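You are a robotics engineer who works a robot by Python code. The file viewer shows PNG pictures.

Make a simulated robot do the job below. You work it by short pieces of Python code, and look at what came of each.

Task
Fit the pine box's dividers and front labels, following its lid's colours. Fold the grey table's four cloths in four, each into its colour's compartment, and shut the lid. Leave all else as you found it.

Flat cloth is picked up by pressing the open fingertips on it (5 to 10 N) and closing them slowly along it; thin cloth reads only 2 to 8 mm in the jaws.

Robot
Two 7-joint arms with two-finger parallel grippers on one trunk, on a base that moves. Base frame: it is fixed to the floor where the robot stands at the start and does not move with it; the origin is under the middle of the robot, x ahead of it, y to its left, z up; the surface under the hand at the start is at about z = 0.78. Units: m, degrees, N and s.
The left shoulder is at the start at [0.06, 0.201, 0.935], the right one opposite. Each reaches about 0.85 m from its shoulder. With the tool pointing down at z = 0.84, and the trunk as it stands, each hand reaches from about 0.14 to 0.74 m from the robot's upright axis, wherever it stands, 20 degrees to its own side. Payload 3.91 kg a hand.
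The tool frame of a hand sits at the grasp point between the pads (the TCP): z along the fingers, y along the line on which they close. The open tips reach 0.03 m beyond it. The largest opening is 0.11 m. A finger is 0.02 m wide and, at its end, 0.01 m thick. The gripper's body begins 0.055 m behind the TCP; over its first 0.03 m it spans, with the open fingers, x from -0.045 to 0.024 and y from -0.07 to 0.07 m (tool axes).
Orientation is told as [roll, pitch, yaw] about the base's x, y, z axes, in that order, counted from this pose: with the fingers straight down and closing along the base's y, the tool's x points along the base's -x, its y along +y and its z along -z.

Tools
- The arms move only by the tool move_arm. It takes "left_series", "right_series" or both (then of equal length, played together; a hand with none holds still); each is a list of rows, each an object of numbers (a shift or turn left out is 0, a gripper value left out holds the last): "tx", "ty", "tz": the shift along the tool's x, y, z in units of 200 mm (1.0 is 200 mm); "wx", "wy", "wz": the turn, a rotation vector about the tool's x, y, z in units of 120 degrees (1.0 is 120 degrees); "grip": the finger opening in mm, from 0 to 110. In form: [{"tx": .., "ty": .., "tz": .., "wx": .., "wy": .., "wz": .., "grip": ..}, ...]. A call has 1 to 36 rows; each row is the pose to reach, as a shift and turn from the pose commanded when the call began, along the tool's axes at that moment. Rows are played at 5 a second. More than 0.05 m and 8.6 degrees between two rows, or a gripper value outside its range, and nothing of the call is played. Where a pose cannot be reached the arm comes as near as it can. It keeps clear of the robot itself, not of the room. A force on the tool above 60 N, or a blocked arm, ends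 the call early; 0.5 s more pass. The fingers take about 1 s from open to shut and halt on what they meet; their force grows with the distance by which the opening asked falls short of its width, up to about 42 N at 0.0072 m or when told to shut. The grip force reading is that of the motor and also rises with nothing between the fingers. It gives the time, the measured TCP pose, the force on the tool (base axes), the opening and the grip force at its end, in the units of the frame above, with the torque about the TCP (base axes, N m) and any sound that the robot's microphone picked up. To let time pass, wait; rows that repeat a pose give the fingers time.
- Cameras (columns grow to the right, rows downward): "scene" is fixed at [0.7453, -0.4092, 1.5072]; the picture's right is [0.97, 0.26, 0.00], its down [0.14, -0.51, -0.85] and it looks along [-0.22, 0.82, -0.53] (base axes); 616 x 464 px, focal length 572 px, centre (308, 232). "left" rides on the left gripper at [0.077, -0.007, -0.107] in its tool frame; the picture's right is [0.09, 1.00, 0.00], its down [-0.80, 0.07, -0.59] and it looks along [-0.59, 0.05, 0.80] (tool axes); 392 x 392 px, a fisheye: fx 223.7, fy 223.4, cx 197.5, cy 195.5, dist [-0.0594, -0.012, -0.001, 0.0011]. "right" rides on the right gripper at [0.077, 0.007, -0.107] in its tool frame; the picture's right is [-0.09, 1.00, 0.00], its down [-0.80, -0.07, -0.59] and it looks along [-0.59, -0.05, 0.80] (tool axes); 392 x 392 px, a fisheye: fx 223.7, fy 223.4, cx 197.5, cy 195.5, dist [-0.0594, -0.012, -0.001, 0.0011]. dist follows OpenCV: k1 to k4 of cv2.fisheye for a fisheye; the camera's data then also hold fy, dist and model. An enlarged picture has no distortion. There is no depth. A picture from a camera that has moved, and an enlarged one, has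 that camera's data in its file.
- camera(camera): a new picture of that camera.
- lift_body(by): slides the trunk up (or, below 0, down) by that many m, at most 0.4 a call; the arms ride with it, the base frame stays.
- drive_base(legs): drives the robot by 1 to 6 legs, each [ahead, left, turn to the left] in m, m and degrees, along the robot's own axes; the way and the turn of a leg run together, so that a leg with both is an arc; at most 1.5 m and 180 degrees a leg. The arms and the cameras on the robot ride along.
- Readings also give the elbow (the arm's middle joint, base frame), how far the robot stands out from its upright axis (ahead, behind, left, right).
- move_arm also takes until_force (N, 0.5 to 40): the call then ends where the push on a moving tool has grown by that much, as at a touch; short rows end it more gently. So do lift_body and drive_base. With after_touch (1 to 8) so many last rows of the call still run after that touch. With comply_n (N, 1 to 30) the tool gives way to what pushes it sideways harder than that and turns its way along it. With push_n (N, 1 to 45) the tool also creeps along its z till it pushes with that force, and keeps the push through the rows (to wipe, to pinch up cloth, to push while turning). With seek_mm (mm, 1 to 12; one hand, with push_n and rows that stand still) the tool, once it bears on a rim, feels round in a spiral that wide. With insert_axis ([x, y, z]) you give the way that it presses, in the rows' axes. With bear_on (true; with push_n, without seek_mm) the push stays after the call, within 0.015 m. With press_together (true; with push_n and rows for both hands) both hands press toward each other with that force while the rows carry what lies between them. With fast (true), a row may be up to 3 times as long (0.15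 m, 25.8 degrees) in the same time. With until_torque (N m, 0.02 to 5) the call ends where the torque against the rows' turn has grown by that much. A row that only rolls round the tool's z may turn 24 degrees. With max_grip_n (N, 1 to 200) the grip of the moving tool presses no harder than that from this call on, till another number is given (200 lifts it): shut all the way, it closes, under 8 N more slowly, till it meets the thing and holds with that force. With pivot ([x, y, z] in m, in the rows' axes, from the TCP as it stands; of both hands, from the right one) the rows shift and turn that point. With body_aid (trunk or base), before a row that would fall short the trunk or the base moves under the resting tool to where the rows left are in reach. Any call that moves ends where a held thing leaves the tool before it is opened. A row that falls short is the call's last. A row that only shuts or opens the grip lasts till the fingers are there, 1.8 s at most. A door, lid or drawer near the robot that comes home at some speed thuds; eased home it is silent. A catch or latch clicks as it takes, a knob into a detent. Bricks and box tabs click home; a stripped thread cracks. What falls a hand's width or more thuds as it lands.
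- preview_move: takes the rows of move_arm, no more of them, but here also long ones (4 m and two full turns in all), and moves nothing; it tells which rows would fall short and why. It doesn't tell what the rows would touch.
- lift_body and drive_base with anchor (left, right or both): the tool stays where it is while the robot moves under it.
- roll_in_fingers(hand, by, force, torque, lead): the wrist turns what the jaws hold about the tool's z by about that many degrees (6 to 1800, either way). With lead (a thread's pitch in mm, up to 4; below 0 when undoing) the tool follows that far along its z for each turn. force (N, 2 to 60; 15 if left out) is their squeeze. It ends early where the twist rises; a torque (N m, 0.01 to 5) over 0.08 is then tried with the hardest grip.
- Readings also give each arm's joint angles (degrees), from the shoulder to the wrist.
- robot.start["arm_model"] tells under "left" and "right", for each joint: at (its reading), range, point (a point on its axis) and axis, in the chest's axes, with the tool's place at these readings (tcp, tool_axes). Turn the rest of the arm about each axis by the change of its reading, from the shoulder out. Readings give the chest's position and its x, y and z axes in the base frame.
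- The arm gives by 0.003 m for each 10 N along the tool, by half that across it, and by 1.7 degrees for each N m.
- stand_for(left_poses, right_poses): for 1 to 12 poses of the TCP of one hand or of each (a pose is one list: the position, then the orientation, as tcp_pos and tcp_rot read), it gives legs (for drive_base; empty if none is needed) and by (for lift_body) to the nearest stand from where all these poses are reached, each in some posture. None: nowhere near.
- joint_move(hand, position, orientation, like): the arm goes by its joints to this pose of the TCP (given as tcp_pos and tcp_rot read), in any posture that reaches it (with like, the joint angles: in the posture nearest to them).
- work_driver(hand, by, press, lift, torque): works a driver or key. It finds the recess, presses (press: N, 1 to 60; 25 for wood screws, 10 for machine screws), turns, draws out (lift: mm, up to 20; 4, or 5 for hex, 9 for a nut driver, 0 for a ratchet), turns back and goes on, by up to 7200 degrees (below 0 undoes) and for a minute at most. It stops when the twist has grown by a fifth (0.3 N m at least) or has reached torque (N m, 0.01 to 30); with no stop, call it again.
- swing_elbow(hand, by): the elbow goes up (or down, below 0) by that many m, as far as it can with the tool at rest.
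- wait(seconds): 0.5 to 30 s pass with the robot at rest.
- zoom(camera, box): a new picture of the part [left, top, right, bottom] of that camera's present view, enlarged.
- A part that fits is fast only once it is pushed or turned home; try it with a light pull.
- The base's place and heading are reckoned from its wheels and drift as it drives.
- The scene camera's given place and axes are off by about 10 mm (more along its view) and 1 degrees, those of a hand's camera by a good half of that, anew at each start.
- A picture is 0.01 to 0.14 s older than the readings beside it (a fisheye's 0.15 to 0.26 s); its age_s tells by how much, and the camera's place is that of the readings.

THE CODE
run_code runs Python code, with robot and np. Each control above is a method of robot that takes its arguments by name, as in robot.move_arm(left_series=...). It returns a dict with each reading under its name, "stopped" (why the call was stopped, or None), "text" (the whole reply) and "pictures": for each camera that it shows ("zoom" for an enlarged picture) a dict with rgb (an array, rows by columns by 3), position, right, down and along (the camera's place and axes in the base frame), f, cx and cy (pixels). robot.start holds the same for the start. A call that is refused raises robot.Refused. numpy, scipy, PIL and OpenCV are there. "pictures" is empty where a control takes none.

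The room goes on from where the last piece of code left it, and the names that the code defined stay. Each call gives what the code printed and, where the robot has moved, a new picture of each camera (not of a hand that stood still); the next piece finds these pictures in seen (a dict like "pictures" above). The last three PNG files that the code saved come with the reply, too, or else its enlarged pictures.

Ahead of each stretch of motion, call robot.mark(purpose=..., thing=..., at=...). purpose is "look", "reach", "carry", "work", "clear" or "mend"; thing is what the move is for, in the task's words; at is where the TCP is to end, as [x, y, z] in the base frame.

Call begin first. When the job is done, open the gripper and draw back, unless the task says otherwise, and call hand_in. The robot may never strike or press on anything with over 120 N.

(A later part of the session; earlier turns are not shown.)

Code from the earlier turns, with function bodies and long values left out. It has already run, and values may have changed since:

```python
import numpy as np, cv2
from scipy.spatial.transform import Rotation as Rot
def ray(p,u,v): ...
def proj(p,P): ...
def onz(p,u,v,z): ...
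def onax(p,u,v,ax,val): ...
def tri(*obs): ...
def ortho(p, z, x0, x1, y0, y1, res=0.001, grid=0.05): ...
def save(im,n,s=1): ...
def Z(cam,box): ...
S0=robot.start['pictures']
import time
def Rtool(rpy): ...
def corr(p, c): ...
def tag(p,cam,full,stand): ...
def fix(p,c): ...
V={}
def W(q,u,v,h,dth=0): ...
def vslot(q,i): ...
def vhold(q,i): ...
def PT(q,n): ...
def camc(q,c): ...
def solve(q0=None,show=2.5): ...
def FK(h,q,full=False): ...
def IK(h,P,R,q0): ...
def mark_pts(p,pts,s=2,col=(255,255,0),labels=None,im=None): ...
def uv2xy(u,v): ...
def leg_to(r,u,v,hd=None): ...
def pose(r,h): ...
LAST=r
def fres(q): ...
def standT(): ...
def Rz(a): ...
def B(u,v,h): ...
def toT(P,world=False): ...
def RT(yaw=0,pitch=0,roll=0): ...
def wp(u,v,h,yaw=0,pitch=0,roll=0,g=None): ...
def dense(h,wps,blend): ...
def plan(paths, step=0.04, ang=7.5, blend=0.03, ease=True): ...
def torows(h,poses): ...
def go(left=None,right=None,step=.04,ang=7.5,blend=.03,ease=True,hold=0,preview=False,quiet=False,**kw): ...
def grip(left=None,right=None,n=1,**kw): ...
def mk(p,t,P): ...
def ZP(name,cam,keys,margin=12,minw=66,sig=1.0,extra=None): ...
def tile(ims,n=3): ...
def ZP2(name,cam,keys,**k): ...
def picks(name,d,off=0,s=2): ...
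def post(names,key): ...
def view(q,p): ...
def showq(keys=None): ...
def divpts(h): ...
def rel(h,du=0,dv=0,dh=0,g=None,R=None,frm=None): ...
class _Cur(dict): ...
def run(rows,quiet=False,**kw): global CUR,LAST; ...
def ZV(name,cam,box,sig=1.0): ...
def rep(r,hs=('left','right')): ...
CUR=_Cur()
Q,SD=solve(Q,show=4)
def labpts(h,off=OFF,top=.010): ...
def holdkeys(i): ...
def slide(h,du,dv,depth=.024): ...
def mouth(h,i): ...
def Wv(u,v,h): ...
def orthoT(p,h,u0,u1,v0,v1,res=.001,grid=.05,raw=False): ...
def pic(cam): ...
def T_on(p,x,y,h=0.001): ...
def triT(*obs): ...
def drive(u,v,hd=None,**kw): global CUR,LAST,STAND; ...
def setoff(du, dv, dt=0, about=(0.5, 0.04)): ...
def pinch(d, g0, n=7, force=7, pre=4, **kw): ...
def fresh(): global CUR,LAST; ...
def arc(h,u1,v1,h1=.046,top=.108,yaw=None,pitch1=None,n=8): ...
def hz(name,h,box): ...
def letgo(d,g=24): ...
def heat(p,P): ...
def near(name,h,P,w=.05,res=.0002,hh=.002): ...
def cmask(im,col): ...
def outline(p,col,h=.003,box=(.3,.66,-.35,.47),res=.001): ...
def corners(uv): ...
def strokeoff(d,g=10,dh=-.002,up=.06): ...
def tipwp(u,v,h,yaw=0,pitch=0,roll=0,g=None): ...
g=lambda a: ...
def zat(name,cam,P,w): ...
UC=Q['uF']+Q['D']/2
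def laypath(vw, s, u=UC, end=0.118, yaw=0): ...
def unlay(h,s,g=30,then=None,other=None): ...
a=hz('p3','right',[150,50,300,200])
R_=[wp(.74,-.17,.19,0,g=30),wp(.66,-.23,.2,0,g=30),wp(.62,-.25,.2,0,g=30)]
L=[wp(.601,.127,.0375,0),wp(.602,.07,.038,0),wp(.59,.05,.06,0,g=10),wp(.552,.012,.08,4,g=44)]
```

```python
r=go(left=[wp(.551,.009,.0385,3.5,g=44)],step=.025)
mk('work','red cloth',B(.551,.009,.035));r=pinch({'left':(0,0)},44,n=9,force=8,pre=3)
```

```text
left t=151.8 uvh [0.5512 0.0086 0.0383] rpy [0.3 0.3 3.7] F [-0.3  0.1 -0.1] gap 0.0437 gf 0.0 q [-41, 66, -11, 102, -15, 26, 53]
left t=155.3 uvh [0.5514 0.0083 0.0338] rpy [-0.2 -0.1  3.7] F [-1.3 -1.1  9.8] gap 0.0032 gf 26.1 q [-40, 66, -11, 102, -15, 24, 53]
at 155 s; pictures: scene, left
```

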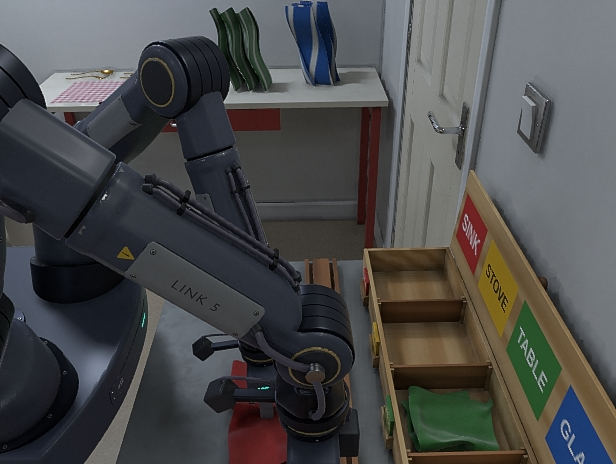

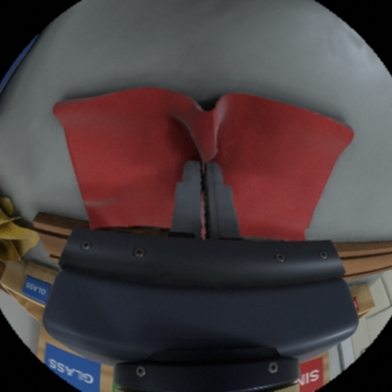

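```python
fresh()
ZV('p4','right',[270,20,392,130])
save(tile([orthoT(p,.003,.44,.66,-.15,.18,.0006,.02) for p in(pic('left'),V['p4'],pic('scene'))],3),'b.png')
```

```text
at 155 s; pictures: b.png
```

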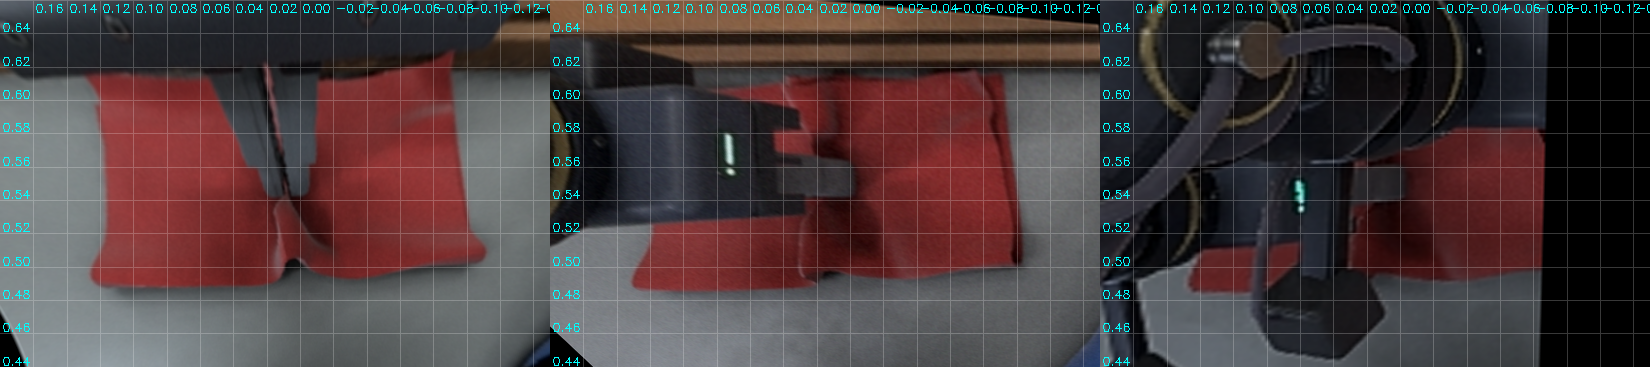

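```python
L=[wp(.551,.009,.16,3.5),wp(.58,.03,.215,2),wp(.70,.11,.225,0,0,-6)]+laypath(vslot(Q,1)+.0025,1,end=.116)
go(L,preview=True,step=.025,blend=.015)
mk('carry','red cloth',L[-1][0]);r=go(L,step=.025,blend=.015)
```

```text
31 rows: every row is in reach
left t=162.6 uvh [0.8328 0.344  0.0537] rpy [-27.8   0.3  -0.1] F [ 0.2  0.8 -0.4] gap 0.0032 gf 25.9 q [20, 81, 5, 23, 3, 79, -20]
at 163 s; pictures: scene, left
```

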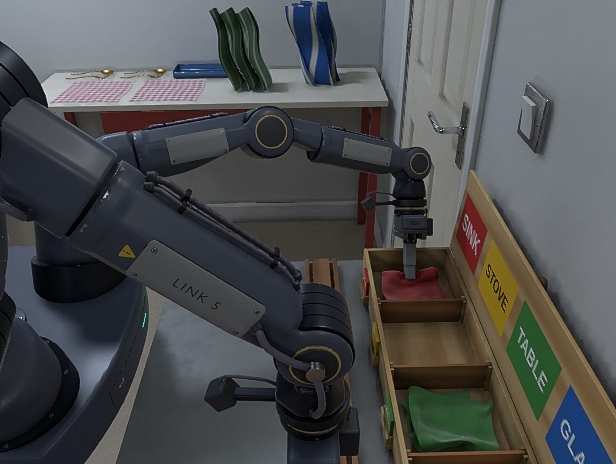

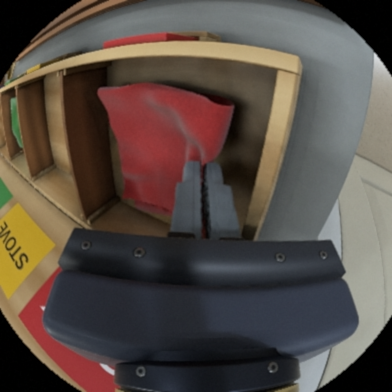

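```python
fresh()
save(tile([hz('p3','left',[90,60,290,250]),zat('p5','scene',(UC,.29,.02),.11)],2),'a.png')
```

```text
at 163 s; pictures: a.png
```

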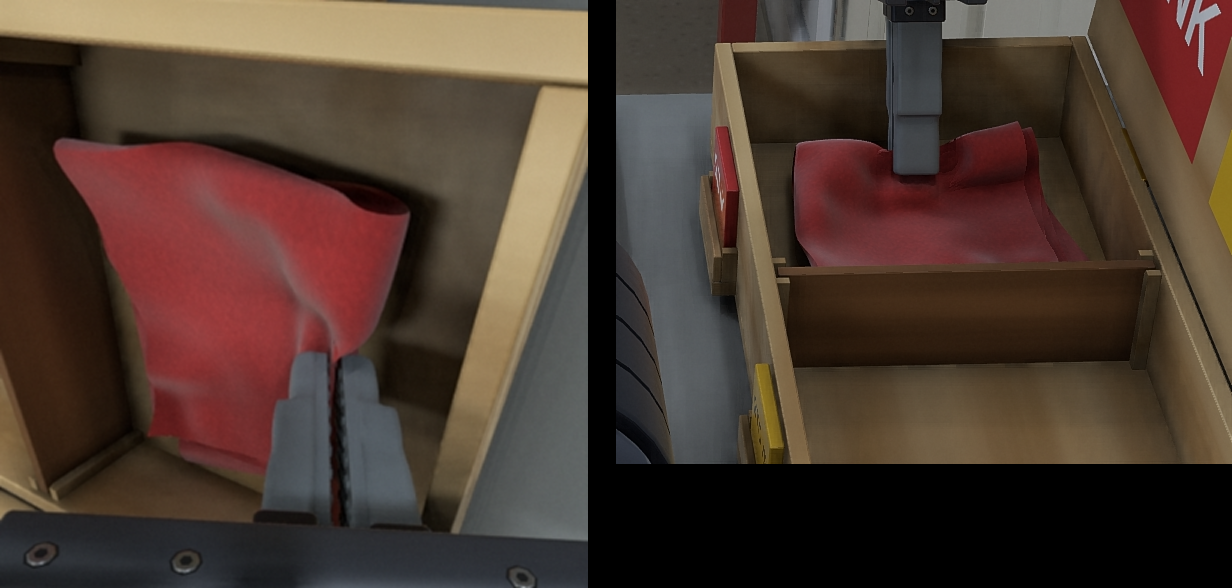

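```python
mk('clear','red cloth',B(.78,.33,.18))
L=unlay('left',1)+[wp(.78,.34,.18,0,0,-10,g=30)]
r=go(L,step=.03,blend=.01)
```

```text
left t=165.4 uvh [0.7799 0.3404 0.1811] rpy [-9.9  0.  -0.1] F [-0.2  0.3 -0.3] gap 0.0297 gf 0.0 q [8, 52, -4, 59, -7, 67, -8]
at 165 s; pictures: scene, left
```

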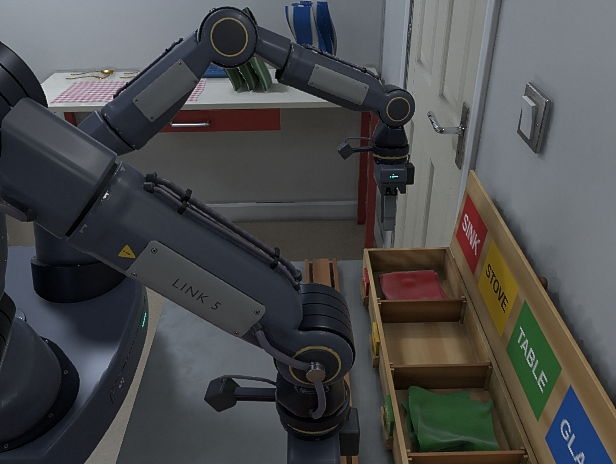

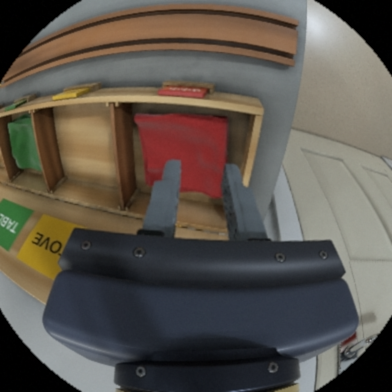

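```python
fresh()
save(tile([hz('p3','left',[100,60,250,210]),zat('p5','scene',(UC,.29,.02),.11)],2),'a.png')
up=lambda n,s=2:cv2.resize(V[n]['rgb'],None,fx=s,fy=s,interpolation=cv2.INTER_CUBIC)
ZV('u3','right',[130,0,290,80])
save(tile([up('zbl'),up('u2')],2),'b.png');save(tile([up('u1'),up('u3')],2),'c.png')
```

```text
at 165 s; pictures: a.png, b.png, c.png
```

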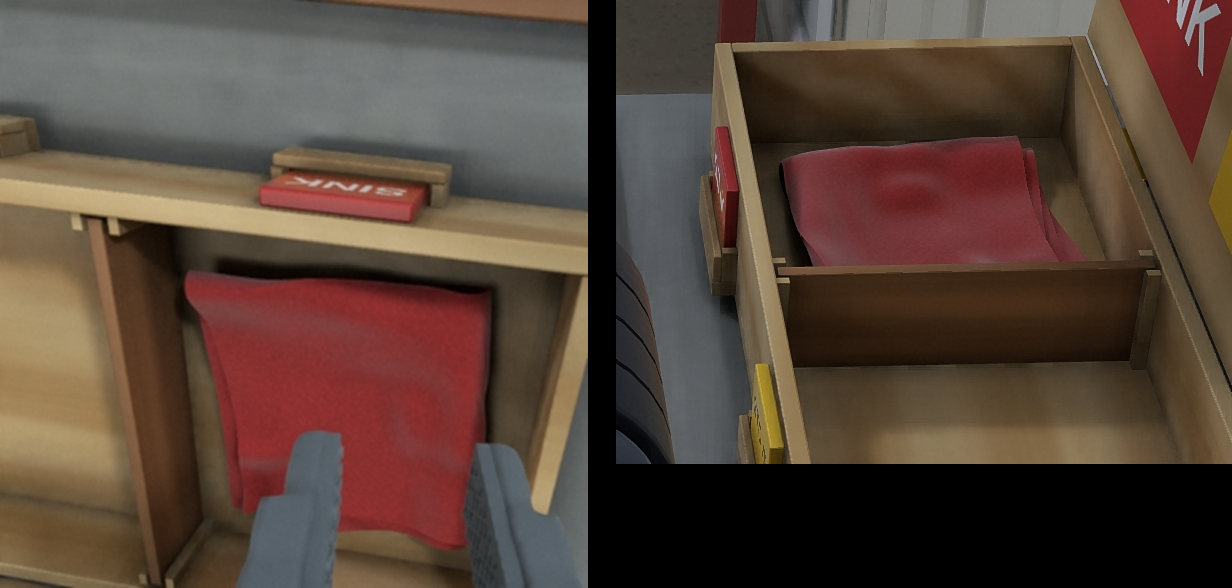

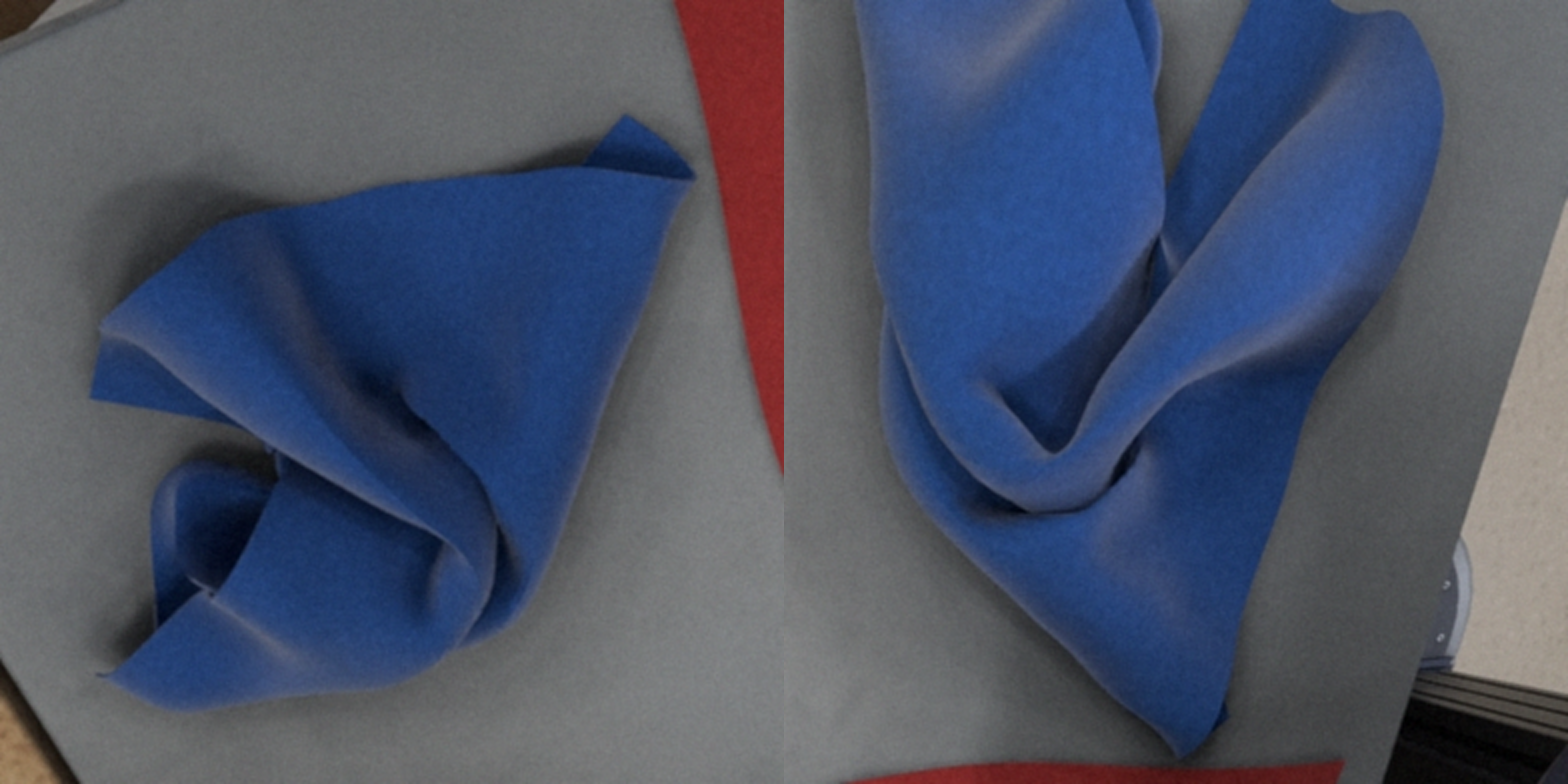

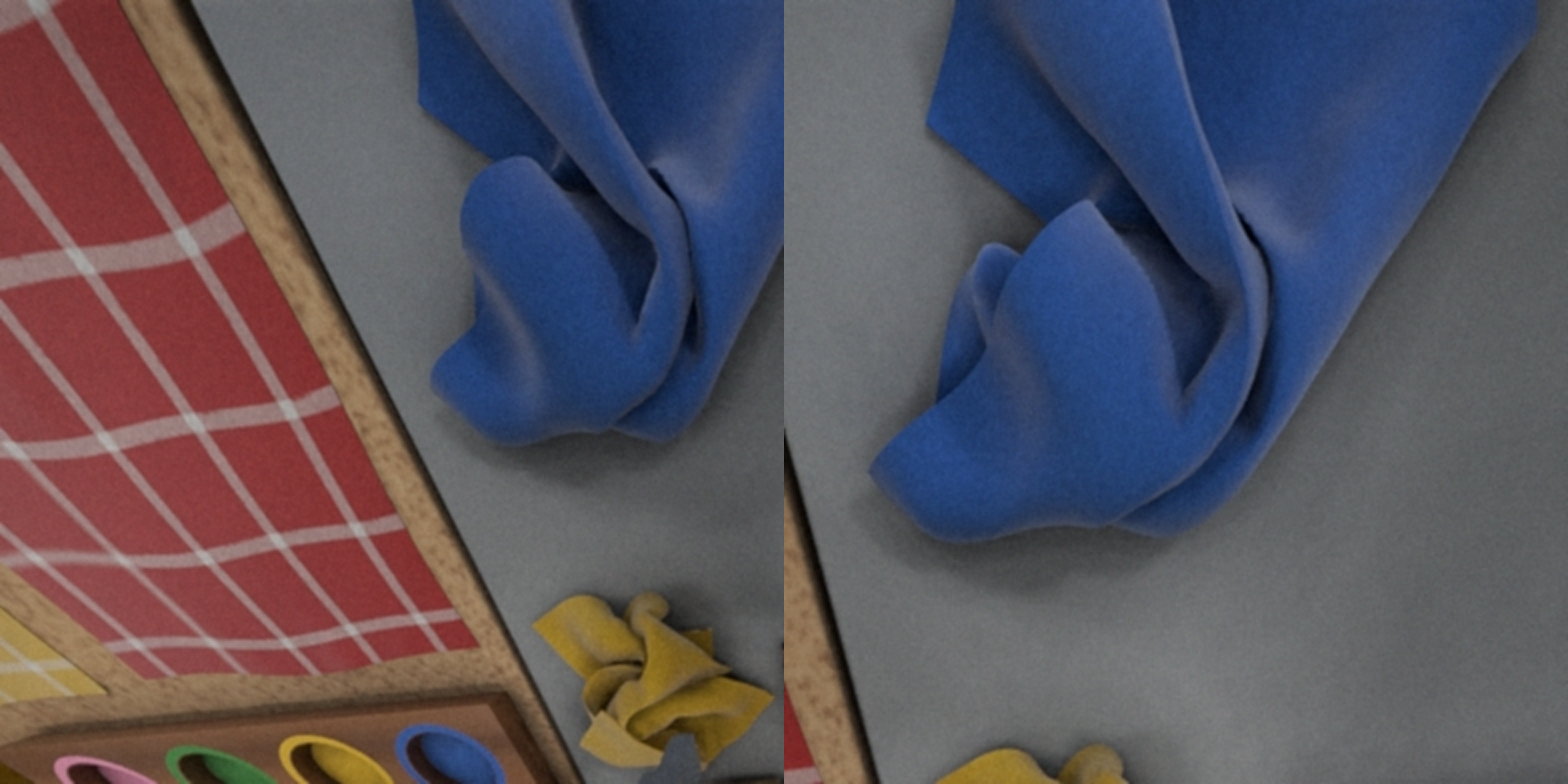

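```python
print('B',triT((V['zbl'],45,200),(V['u1'],210,51.5),(V['u3'],71,62.5)))
print('A',triT((V['zbl'],313,57),(V['zbl2'],245,96),(V['u2'],(1228-784)/2,717/2)))
print('F',triT((V['zbl'],347,89),(V['zbl2'],264,110),(V['u2'],(1186-784)/2,759/2)))
print('C',triT((V['zbl'],49,337),(V['u3'],42,235)))
print('ridge',triT((V['zbl'],50,164),(V['zbl2'],102,115)))
print('D?',triT((V['zbl'],105,296),(V['zbl2'],135,196)))
for n in('zbl','zbl2','u1','u2','u3'): print(n,toT(view(Q,V[n])['position'],True).round(3))
save(tile([orthoT(V[n],.003,.34,.56,-.34,-.08,.0005,.02) for n in('zbl','u3','u2')],3),'a.png')
```

```text
B (array([ 0.4128, -0.2789,  0.0015]), [0.0002, 0.0014, 0.0016])
A (array([ 0.3955, -0.12  ,  0.0018]), [0.0006, 0.0008, 0.0007])
F (array([ 0.412 , -0.1077,  0.007 ]), [0.0023, 0.0018, 0.0014])
C (array([ 0.4862, -0.3167,  0.006 ]), [0.0001, 0.0001])
ridge (array([ 0.387 , -0.2576,  0.0216]), [0.0043, 0.0043])
D? (array([ 0.456 , -0.258 ,  0.0478]), [0.0006, 0.0006])
zbl [ 0.276 -0.098  0.48 ]
zbl2 [0.389 0.222 0.503]
u1 [ 0.544 -0.162  0.26 ]
u2 [ 0.492 -0.172  0.249]
u3 [ 0.537 -0.241  0.313]
at 165 s; pictures: a.png
```

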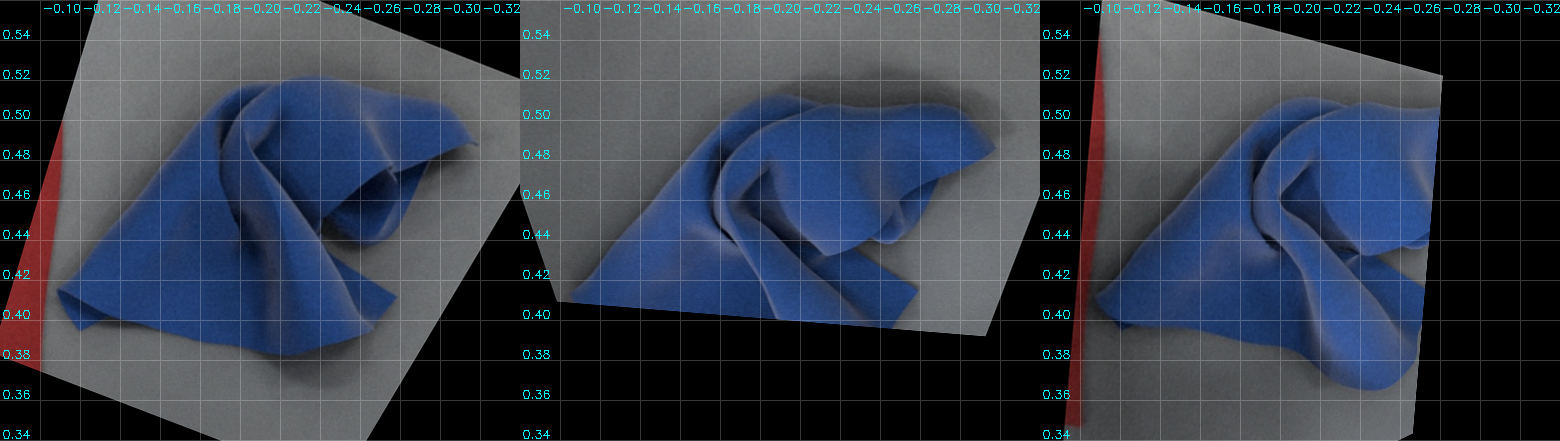

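```python
mk('reach','blue cloth',B(.41,-.262,.034))
r=drive(.035,.05)
```

```text
left t=167.0 uvh [0.6418 0.3381 0.1813] rpy [-10.   -0.1  -0.1] F [-0.2  0.5 -0.2] gap 0.0297 gf 0.1 q [8, 52, -4, 60, -7, 67, -8]
right t=167.0 uvh [ 0.4832 -0.2503  0.2016] rpy [-0.2  0.4  0.1] F [ 0.4  0.2 -0.4] gap 0.0301 gf 0.1 q [-1, 27, -13, 102, -19, 50, 2]
base [0.032 0.045] 16.3
at 167 s; pictures: scene, right, left
```

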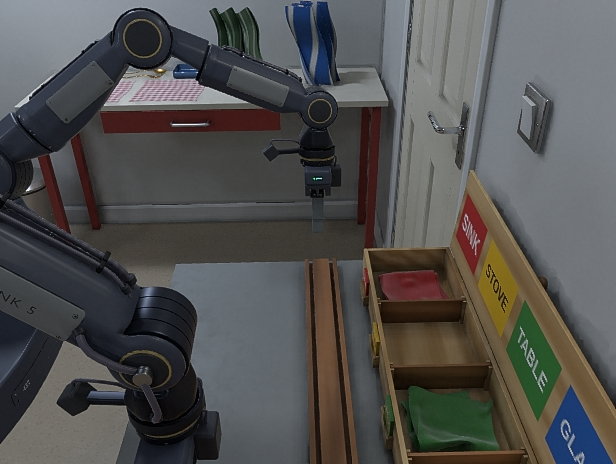

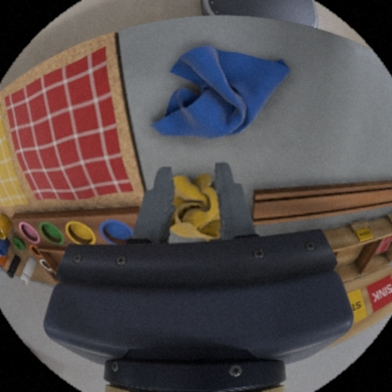

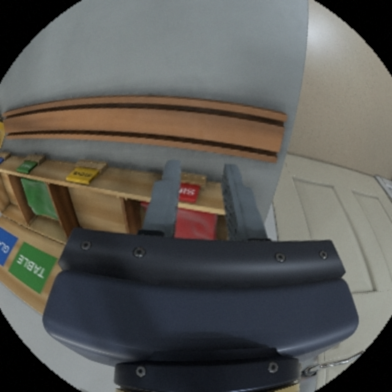

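```python
fresh()
def sync():
    global LAST
    try: LAST=robot.preview_move(right_series=[{'tx':0}]) if False else LAST
    except Exception as e: print(e)
print(LAST['robot x, y, heading'],toT(view(Q,pic('right'))['position'],True)-toT(pose(LAST,'right')[0]))
ZV('u4','right',[125,40,305,200])
save(tile([up('u4'),orthoT(V['u4'],.003,.34,.56,-.34,-.08,.0004,.02)],2),'a.png')
```

```text
[0.0151, 0.0508, 16.3] [-0.08390655  0.00810373  0.11153246]
at 167 s; pictures: a.png
```

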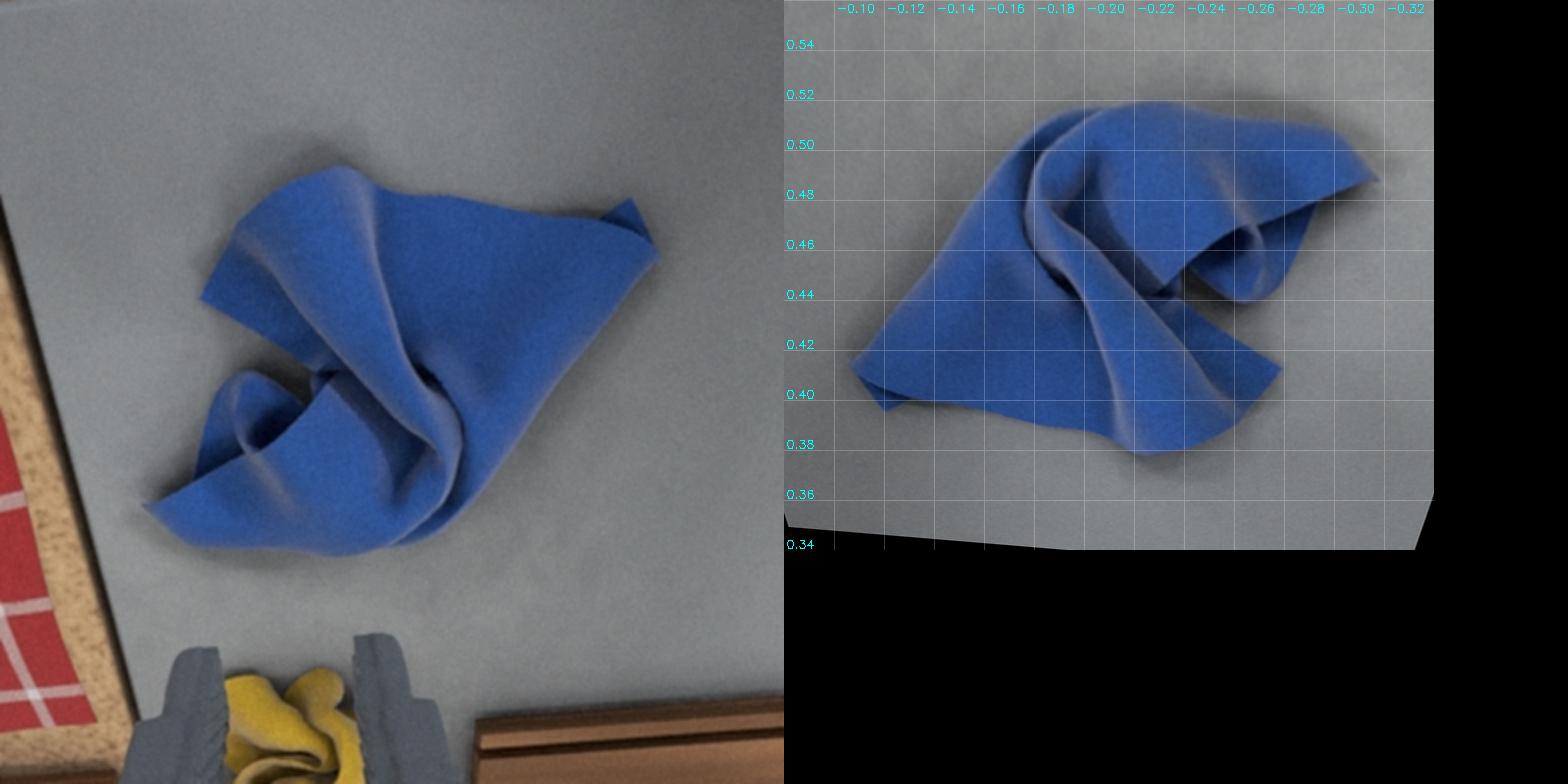

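```python
HE={}
for h in('left','right'):
    P,R=pose(robot.start,h);c=S0[h];M=np.stack([c['right'],c['down'],c['along']],1)
    HE[h]=(R.T@(c['position']-P),R.T@M)
def sync():
    global LAST
    LAST=dict(LAST)
    for h in('left','right'):
        c=CUR[h];M=np.stack([c['right'],c['down'],c['along']],1);R=Rot.from_matrix(M@np.linalg.inv(HE[h][1])).as_matrix()
        P=c['position']-R@HE[h][0];print(h,'sync',((P-LAST[h+'_tcp_pos'])*1000).round(1))
        LAST[h+'_tcp_pos']=P;LAST[h+'_tcp_rot']=Rot.from_matrix(R@np.diag([-1.,1,-1])).as_euler('xyz',degrees=True)
sync()
R_=[wp(.445,-.262,.14,75,g=28),wp(.4128,-.2646,.09,147,g=28),wp(.4128,-.2646,.0355,147,g=28)]
L=[wp(.55,.30,.17,-45,-20,g=40),wp(.47,.25,.165,-90,-50,g=40),wp(.47,.25,.165,-90,-55,g=40)]
go(L,R_,preview=True,ang=8,blend=.015)
r=go(L,R_,ang=8,blend=.015)
mk('work','blue cloth',B(.42,-.254,.034));r=pinch({'right':(.013*.54,.013*.84)},28,pre=3)
```

```text
left sync [0.1 0.  0. ]
right sync [-0.1 -0.2  0.1]
22 rows: every row is in reach
left t=172.6 uvh [0.4701 0.2505 0.1636] rpy [ -0.2 -55.1 -89.7] F [ 4.9  2.1 -1.3] gap 0.0399 gf 0.1 q [56, 50, 45, 101, 0, 53, -110]
right t=172.6 uvh [ 0.4134 -0.265   0.035 ] rpy [1.000e-01 0.000e+00 1.469e+02] F [0.4 0.4 1.5] gap 0.0283 gf 0.1 q [26, 43, 4, 116, -60, 25, -114]
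right t=175.7 uvh [ 0.4198 -0.2545  0.0336] rpy [  0.    0.3 147. ] F [-0.2  0.5  5.1] gap 0.0024 gf 25.7 q [24, 44, 4, 115, -60, 25, -112]
at 176 s; pictures: scene, right, left
```

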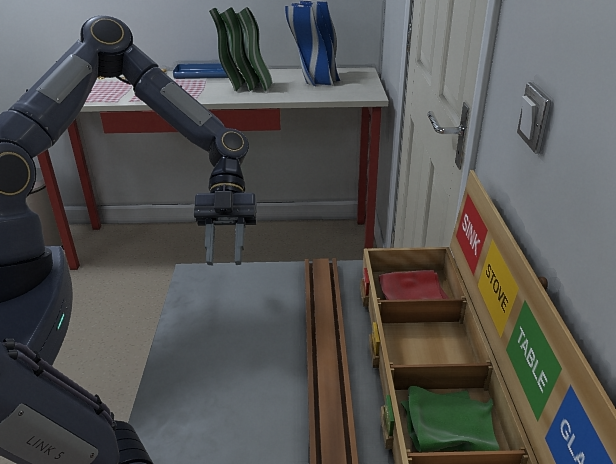

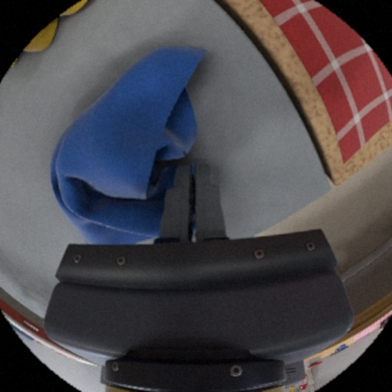

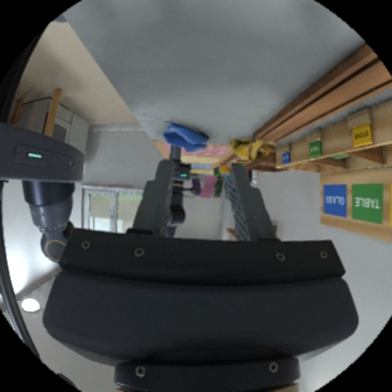

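```python
R_=[wp(.425,-.235,.12,135),wp(.45,-.12,.30,105),wp(.47,-.02,.405,90)]
go(right=R_,preview=True)
mk('carry','blue cloth',R_[-1][0]);r=go(right=R_,step=.035,blend=.04)
```

```text
13 rows: every row is in reach
right t=179.6 uvh [ 0.4714 -0.0205  0.4034] rpy [ 0.3 -0.1 90.2] F [0.1 0.6 0.7] gap 0.0024 gf 26.1 q [-15, 25, 22, 82, -25, 87, -50]
at 180 s; pictures: scene, right
```

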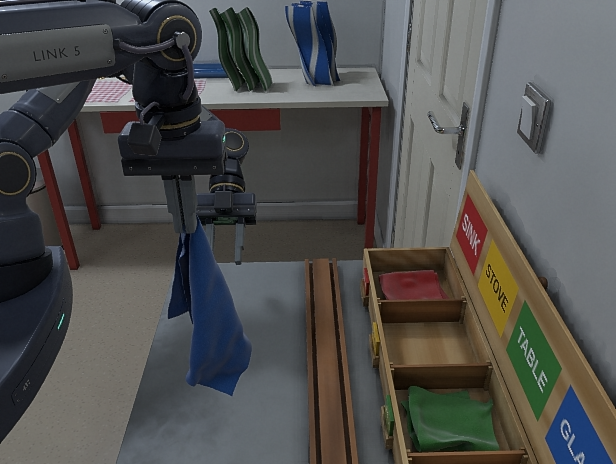

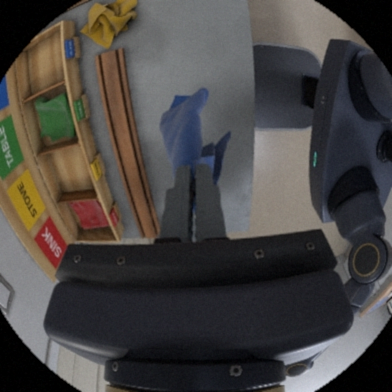

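```python
fresh()
P=(.47,-.02,.19)
a=zat('p5','scene',P,.17);b=hz('p4','left',[110,90,290,260]);c=hz('p3','right',[130,70,260,200])
save(up('p5'),'a.png');save(tile([b,c],2),'b.png')
```

```text
at 183 s; pictures: a.png, b.png
```

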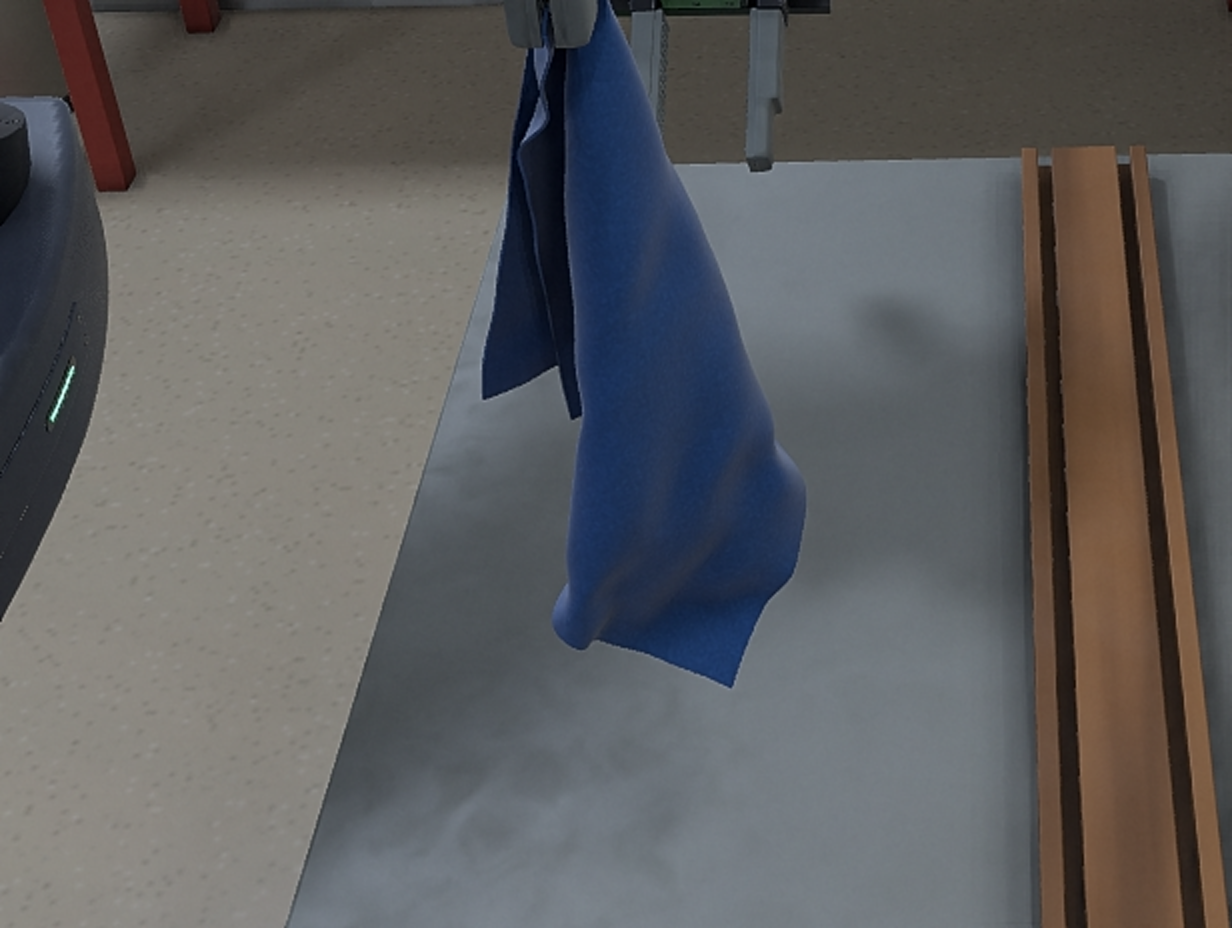

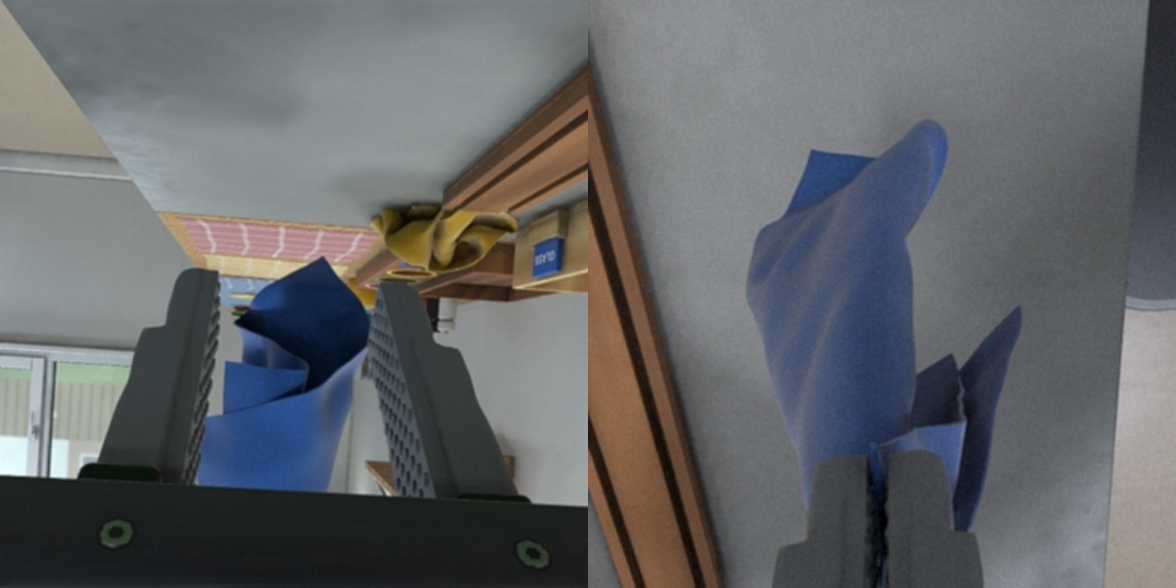

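```python
print('A',triT((V['p5'],242,199.5),(V['p3'],430/1.5,306/1.5)))
print('C',triT((V['p5'],285.5,209.5),(V['p3'],364/1.5,354/1.5),(V['p4'],224/1.5,362/1.5)))
print('C2',triT((V['p5'],285.5,209.5),(V['p3'],364/1.5,354/1.5)))
print('D',triT((V['p5'],366,343.5),(V['p3'],224/1.5,150/1.5),(V['p4'],324/1.5,257/1.5)))
fresh()
a=hz('q4','left',[145,170,235,250]);b=hz('q3','right',[185,120,255,190]);c=zat('q5','scene',(.44,.0,.17),.06)
save(tile([a,b,c],3),'b.png')
```

```text
A (array([0.4211, 0.0032, 0.2014]), [0.0005, 0.0005])
C (array([0.4437, 0.0335, 0.1654]), [0.0013, 0.0016, 0.0007])
C2 (array([0.4437, 0.0345, 0.1637]), [0.0013, 0.0013])
D (array([ 0.5029, -0.0365,  0.0907]), [0.0023, 0.003, 0.0012])
at 184 s; pictures: b.png
```

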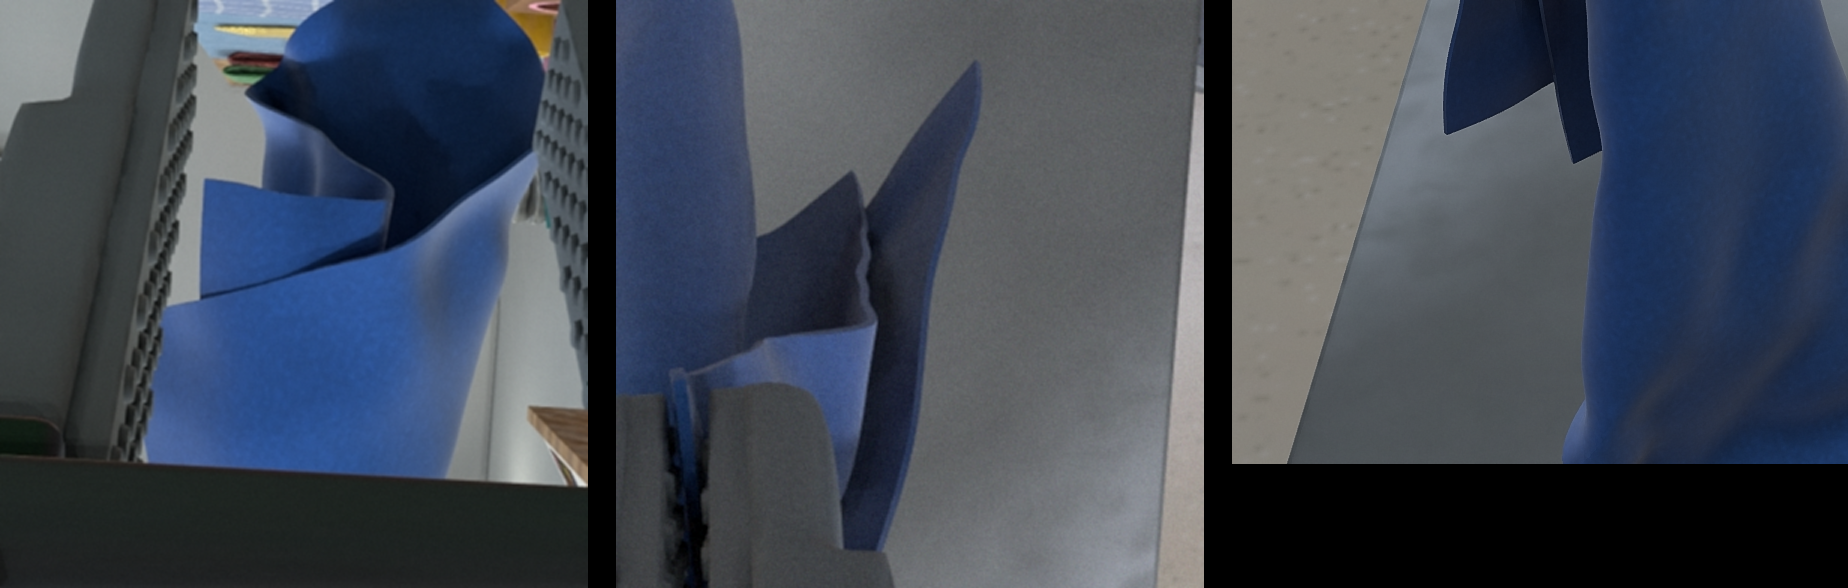

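```python
def curve3(p1,pts1,p2,poly2):
    # for each pixel of view 1, the best match on a polyline of view 2
    poly=np.array(poly2,float);t=np.linspace(0,len(poly)-1,400)
    pl=np.stack([np.interp(t,np.arange(len(poly)),poly[:,k]) for k in(0,1)],1);a=view(Q,p1);b=view(Q,p2);d2=ray(b,pl[:,0],pl[:,1])
    for x,y in pts1:
        d1=ray(a,x,y);n=np.cross(d1,d2);e=np.abs(n@(b['position']-a['position']))/np.linalg.norm(n,axis=1);i=e.argmin()
        print(triT((p1,x,y),(p2,*pl[i])),pl[i].round())
s=lambda L,o=0,k=1.5:[((x-o)/k,y/k) for x,y in L]
print('A',triT((V['q5'],1446-1232,134),(V['q3'],(978-616)/1.5,61/1.5)))
curve3(V['q5'],s([(1480,121),(1520,101),(1553,83)],1232,1),V['q4'],s([(100,322),(165,308),(205,298),(300,273),(380,252),(420,235),(535,152)]))
curve3(V['q3'],s([(950,93),(910,150),(868,210)],616),V['q4'],s([(100,322),(165,308),(205,298),(300,273),(380,252),(420,235),(535,152)]))
print('AB edge');curve3(V['q5'],s([(1445,90),(1450,50),(1459,2)],1232,1),V['q3'],s([(978,61),(980,110),(955,180),(935,280),(920,400),(905,480),(882,550)],616))
print('C edge');curve3(V['q3'],s([(852,172),(810,208),(760,237)],616),V['q4'],s([(205,180),(265,190),(330,198),(385,200)]))
```

```text
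A (array([ 0.4218, -0.0027,  0.2049]), [0.0003, 0.0003])
(array([0.4288, 0.0044, 0.2028]), [0.0, 0.0]) [101. 207.]
(array([0.4363, 0.0153, 0.1995]), [0.0, 0.0]) [117. 203.]
(array([0.4425, 0.0253, 0.1966]), [0.0, 0.0]) [132. 200.]
(array([0.4263, 0.0031, 0.2036]), [0.0001, 0.0001]) [ 95. 209.]
(array([0.4335, 0.0143, 0.2005]), [0.0, 0.0]) [111. 205.]
(array([0.4415, 0.0269, 0.1968]), [0.0, 0.0]) [129. 200.]
AB edge
(array([0.4227, 0.0011, 0.2156]), [0.0, 0.0]) [242.  69.]
(array([0.4256, 0.0014, 0.2278]), [0.0, 0.0]) [238.  87.]
(array([0.4296, 0.0019, 0.242 ]), [0.0, 0.0]) [229. 111.]
C edge
(array([0.4424, 0.0313, 0.1655]), [0.0001, 0.0001]) [137. 120.]
(array([0.4515, 0.0381, 0.1662]), [0.0, 0.0]) [160. 124.]
(array([0.4625, 0.0433, 0.1669]), [0.0, 0.0]) [189. 128.]
at 184 s; pictures: none, as the robot has not moved
```

```python
Rl=RT(-45,-65);Atip=B(.562,.030,.215)
R_=[wp(.52,0,.405,-9)]
L=[(Atip-Rl[:,2]*(.03+.085),Rl,40)]
go(L,R_,preview=True,ang=6)
mk('reach','blue cloth',Atip);r=go(L,R_,ang=6)
```

```text
19 rows: every row is in reach
left t=188.1 uvh [0.4874 0.1036 0.263 ] rpy [ -0.3 -64.9 -44.8] F [ 4.5  1.7 -0.7] gap 0.0399 gf 0.1 q [49, 48, 67, 132, 26, -23, -91]
right t=188.1 uvh [ 5.207e-01 -5.000e-04  4.055e-01] rpy [-0.2 -0.2 -9. ] F [-0.1  0.3 -0.3] gap 0.0024 gf 25.9 q [-28, 33, 2, 70, -18, 88, 42]
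at 188 s; pictures: scene, right, left
```

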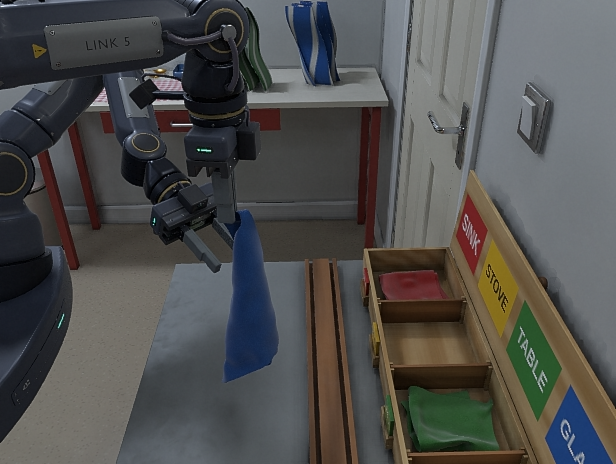

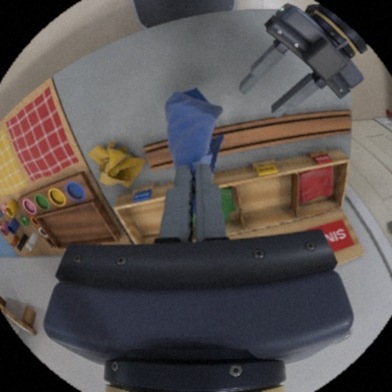

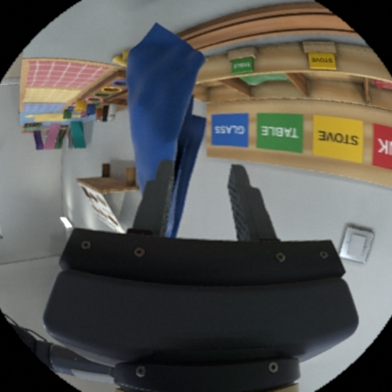

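```python
time.sleep(2.5);fresh()
P=(.5455,.046,.205)
ims=[zat('q4','left',P,.045),zat('q3','right',P,.06),zat('q5','scene',P,.09)]
for n in('q4','q3','q5'): print(n,proj(view(Q,V[n]),Wv(*P)))
save(tile([up('q4',1.5),up('q3',1.5),ims[2]],3),'b.png')
```

```text
q4 [193.07244034 218.69992855]
q3 [179.14533292 220.698958  ]
q5 [307.96924585 231.85362243]
at 189 s; pictures: b.png
```

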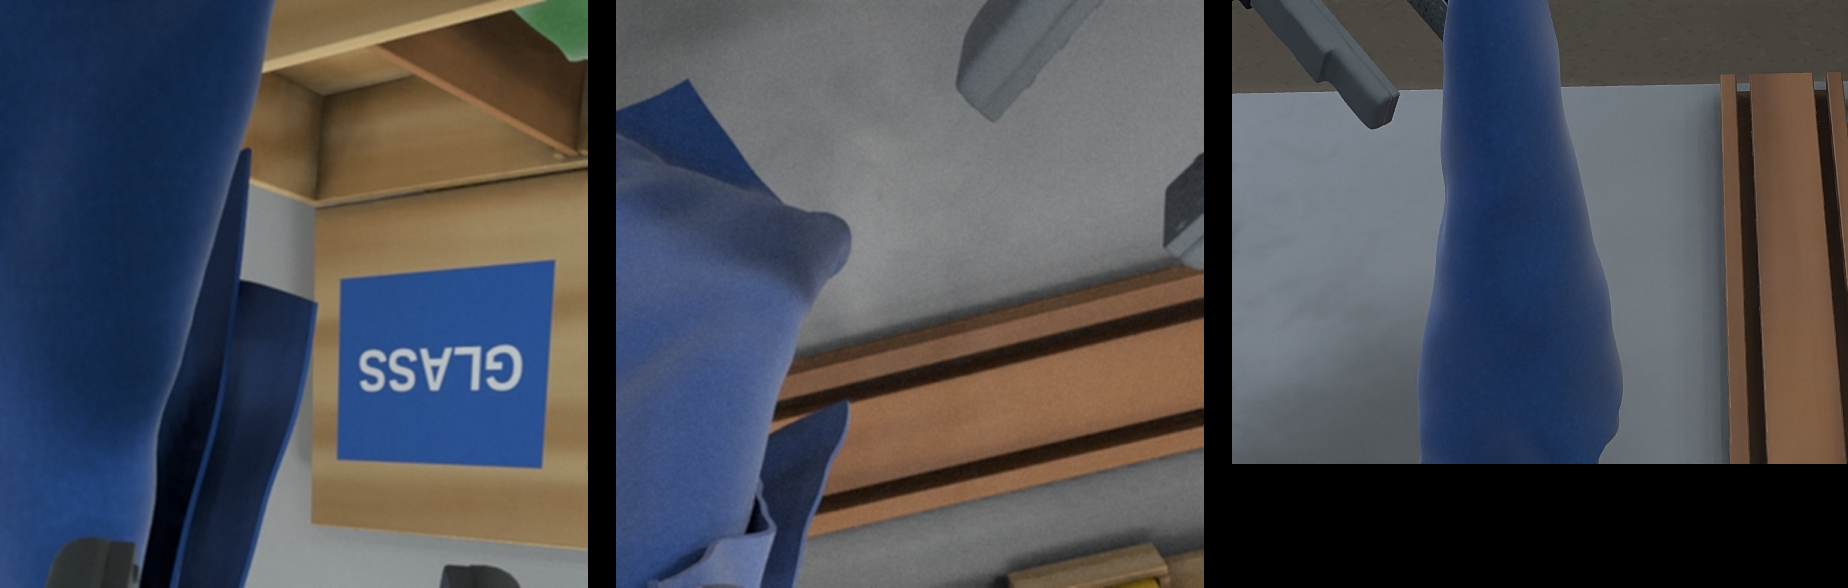

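```python
A,e=triT((V['q4'],317/1.5,303/1.5),(V['q3'],231/1.5,402/1.5));print(A,e)
Pl,Rl_=pose(LAST,'left')
intool=lambda X,h='left':(pose(LAST,h)[1].T@(B(*X)-pose(LAST,h)[0])).round(4)
print('A tool',intool(A))
def curveP(p1,pts1,p2,poly2):
    poly=np.array(poly2,float);t=np.linspace(0,len(poly)-1,400);out=[]
    pl=np.stack([np.interp(t,np.arange(len(poly)),poly[:,k]) for k in(0,1)],1);a=view(Q,p1);b=view(Q,p2);d2=ray(b,pl[:,0],pl[:,1])
    for x,y in pts1:
        d1=ray(a,x,y);n=np.cross(d1,d2);e=np.abs(n@(b['position']-a['position']))/np.linalg.norm(n,axis=1);i=e.argmin()
        X,er=triT((p1,x,y),(p2,*pl[i]));print(X,er,intool(X),pl[i].round())
print('AB');curveP(V['q4'],s([(308,360),(295,420),(275,490),(250,575)]),V['q3'],s([(847,402),(848,420),(830,470),(812,520),(797,580)],616))
print('AD');curveP(V['q4'],s([(290,292),(265,285),(243,281)]),V['q3'],s([(847,402),(820,406),(795,420),(770,438)],616))
print('BC');curveP(V['q4'],s([(248,149),(240,250),(225,370),(200,480)]),V['q3'],s([(757,480),(762,495),(772,520),(775,540)],616))
```

```text
[0.564  0.035  0.1971] [0.0005, 0.0005]
A tool [0.0162 0.006  0.1209]
AB
[0.5663 0.0325 0.2074] [0.0, 0.0] [0.0054 0.0059 0.1196] [152. 286.]
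[0.5688 0.028  0.2186] [0.0, 0.0] [-0.0069  0.0044  0.1194] [145. 307.]
[0.5682 0.0246 0.2327] [0.0, 0.0] [-0.0205  0.0016  0.1152] [139. 324.]
[0.5668 0.0206 0.2505] [0.0, 0.0] [-0.0374 -0.0023  0.1093] [131. 345.]
AD
[0.5639 0.0286 0.1949] [0.0, 0.0] [0.0163 0.0014 0.1259] [138. 270.]
[0.5688 0.017  0.192 ] [0.0, 0.0] [ 0.0139 -0.0033  0.1377] [110. 287.]
[0.569  0.0127 0.1916] [0.0017, 0.0017] [ 0.013  -0.0062  0.1408] [103. 292.]
BC
[0.5868 0.0022 0.163 ] [0.0079, 0.0079] [ 0.0304 -0.0009  0.171 ] [ 94. 320.]
[0.5801 0.0046 0.184 ] [0.005, 0.005] [ 0.0141 -0.004   0.1563] [ 94. 320.]
[0.5715 0.0073 0.209 ] [0.0022, 0.0022] [-0.0052 -0.0082  0.1385] [ 94. 320.]
[0.5626 0.0092 0.232 ] [0.0008, 0.0008] [-0.0227 -0.0133  0.1218] [ 94. 320.]
at 189 s; pictures: none, as the robot has not moved
```

```python
Rl=RT(-70,-70);Atip=B(.564,.035,.1971)+Rl[:,2]*.022-Rl[:,0]*.012
L=[(Atip-Rl[:,2]*(.03+.06),Rl,26),(Atip-Rl[:,2]*.03,Rl,24)]
go(L,preview=True,step=.025,ang=6,blend=.015)
r=go(L,step=.025,ang=6,blend=.015)
```

```text
9 rows: every row is in reach
left t=191.4 uvh [0.5632 0.0377 0.2114] rpy [  0.4 -69.8 -70.5] F [ 5.1  2.  -1.3] gap 0.0238 gf 0.0 q [35, 65, 54, 103, 14, 11, -100]
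at 191 s; pictures: scene, left
```

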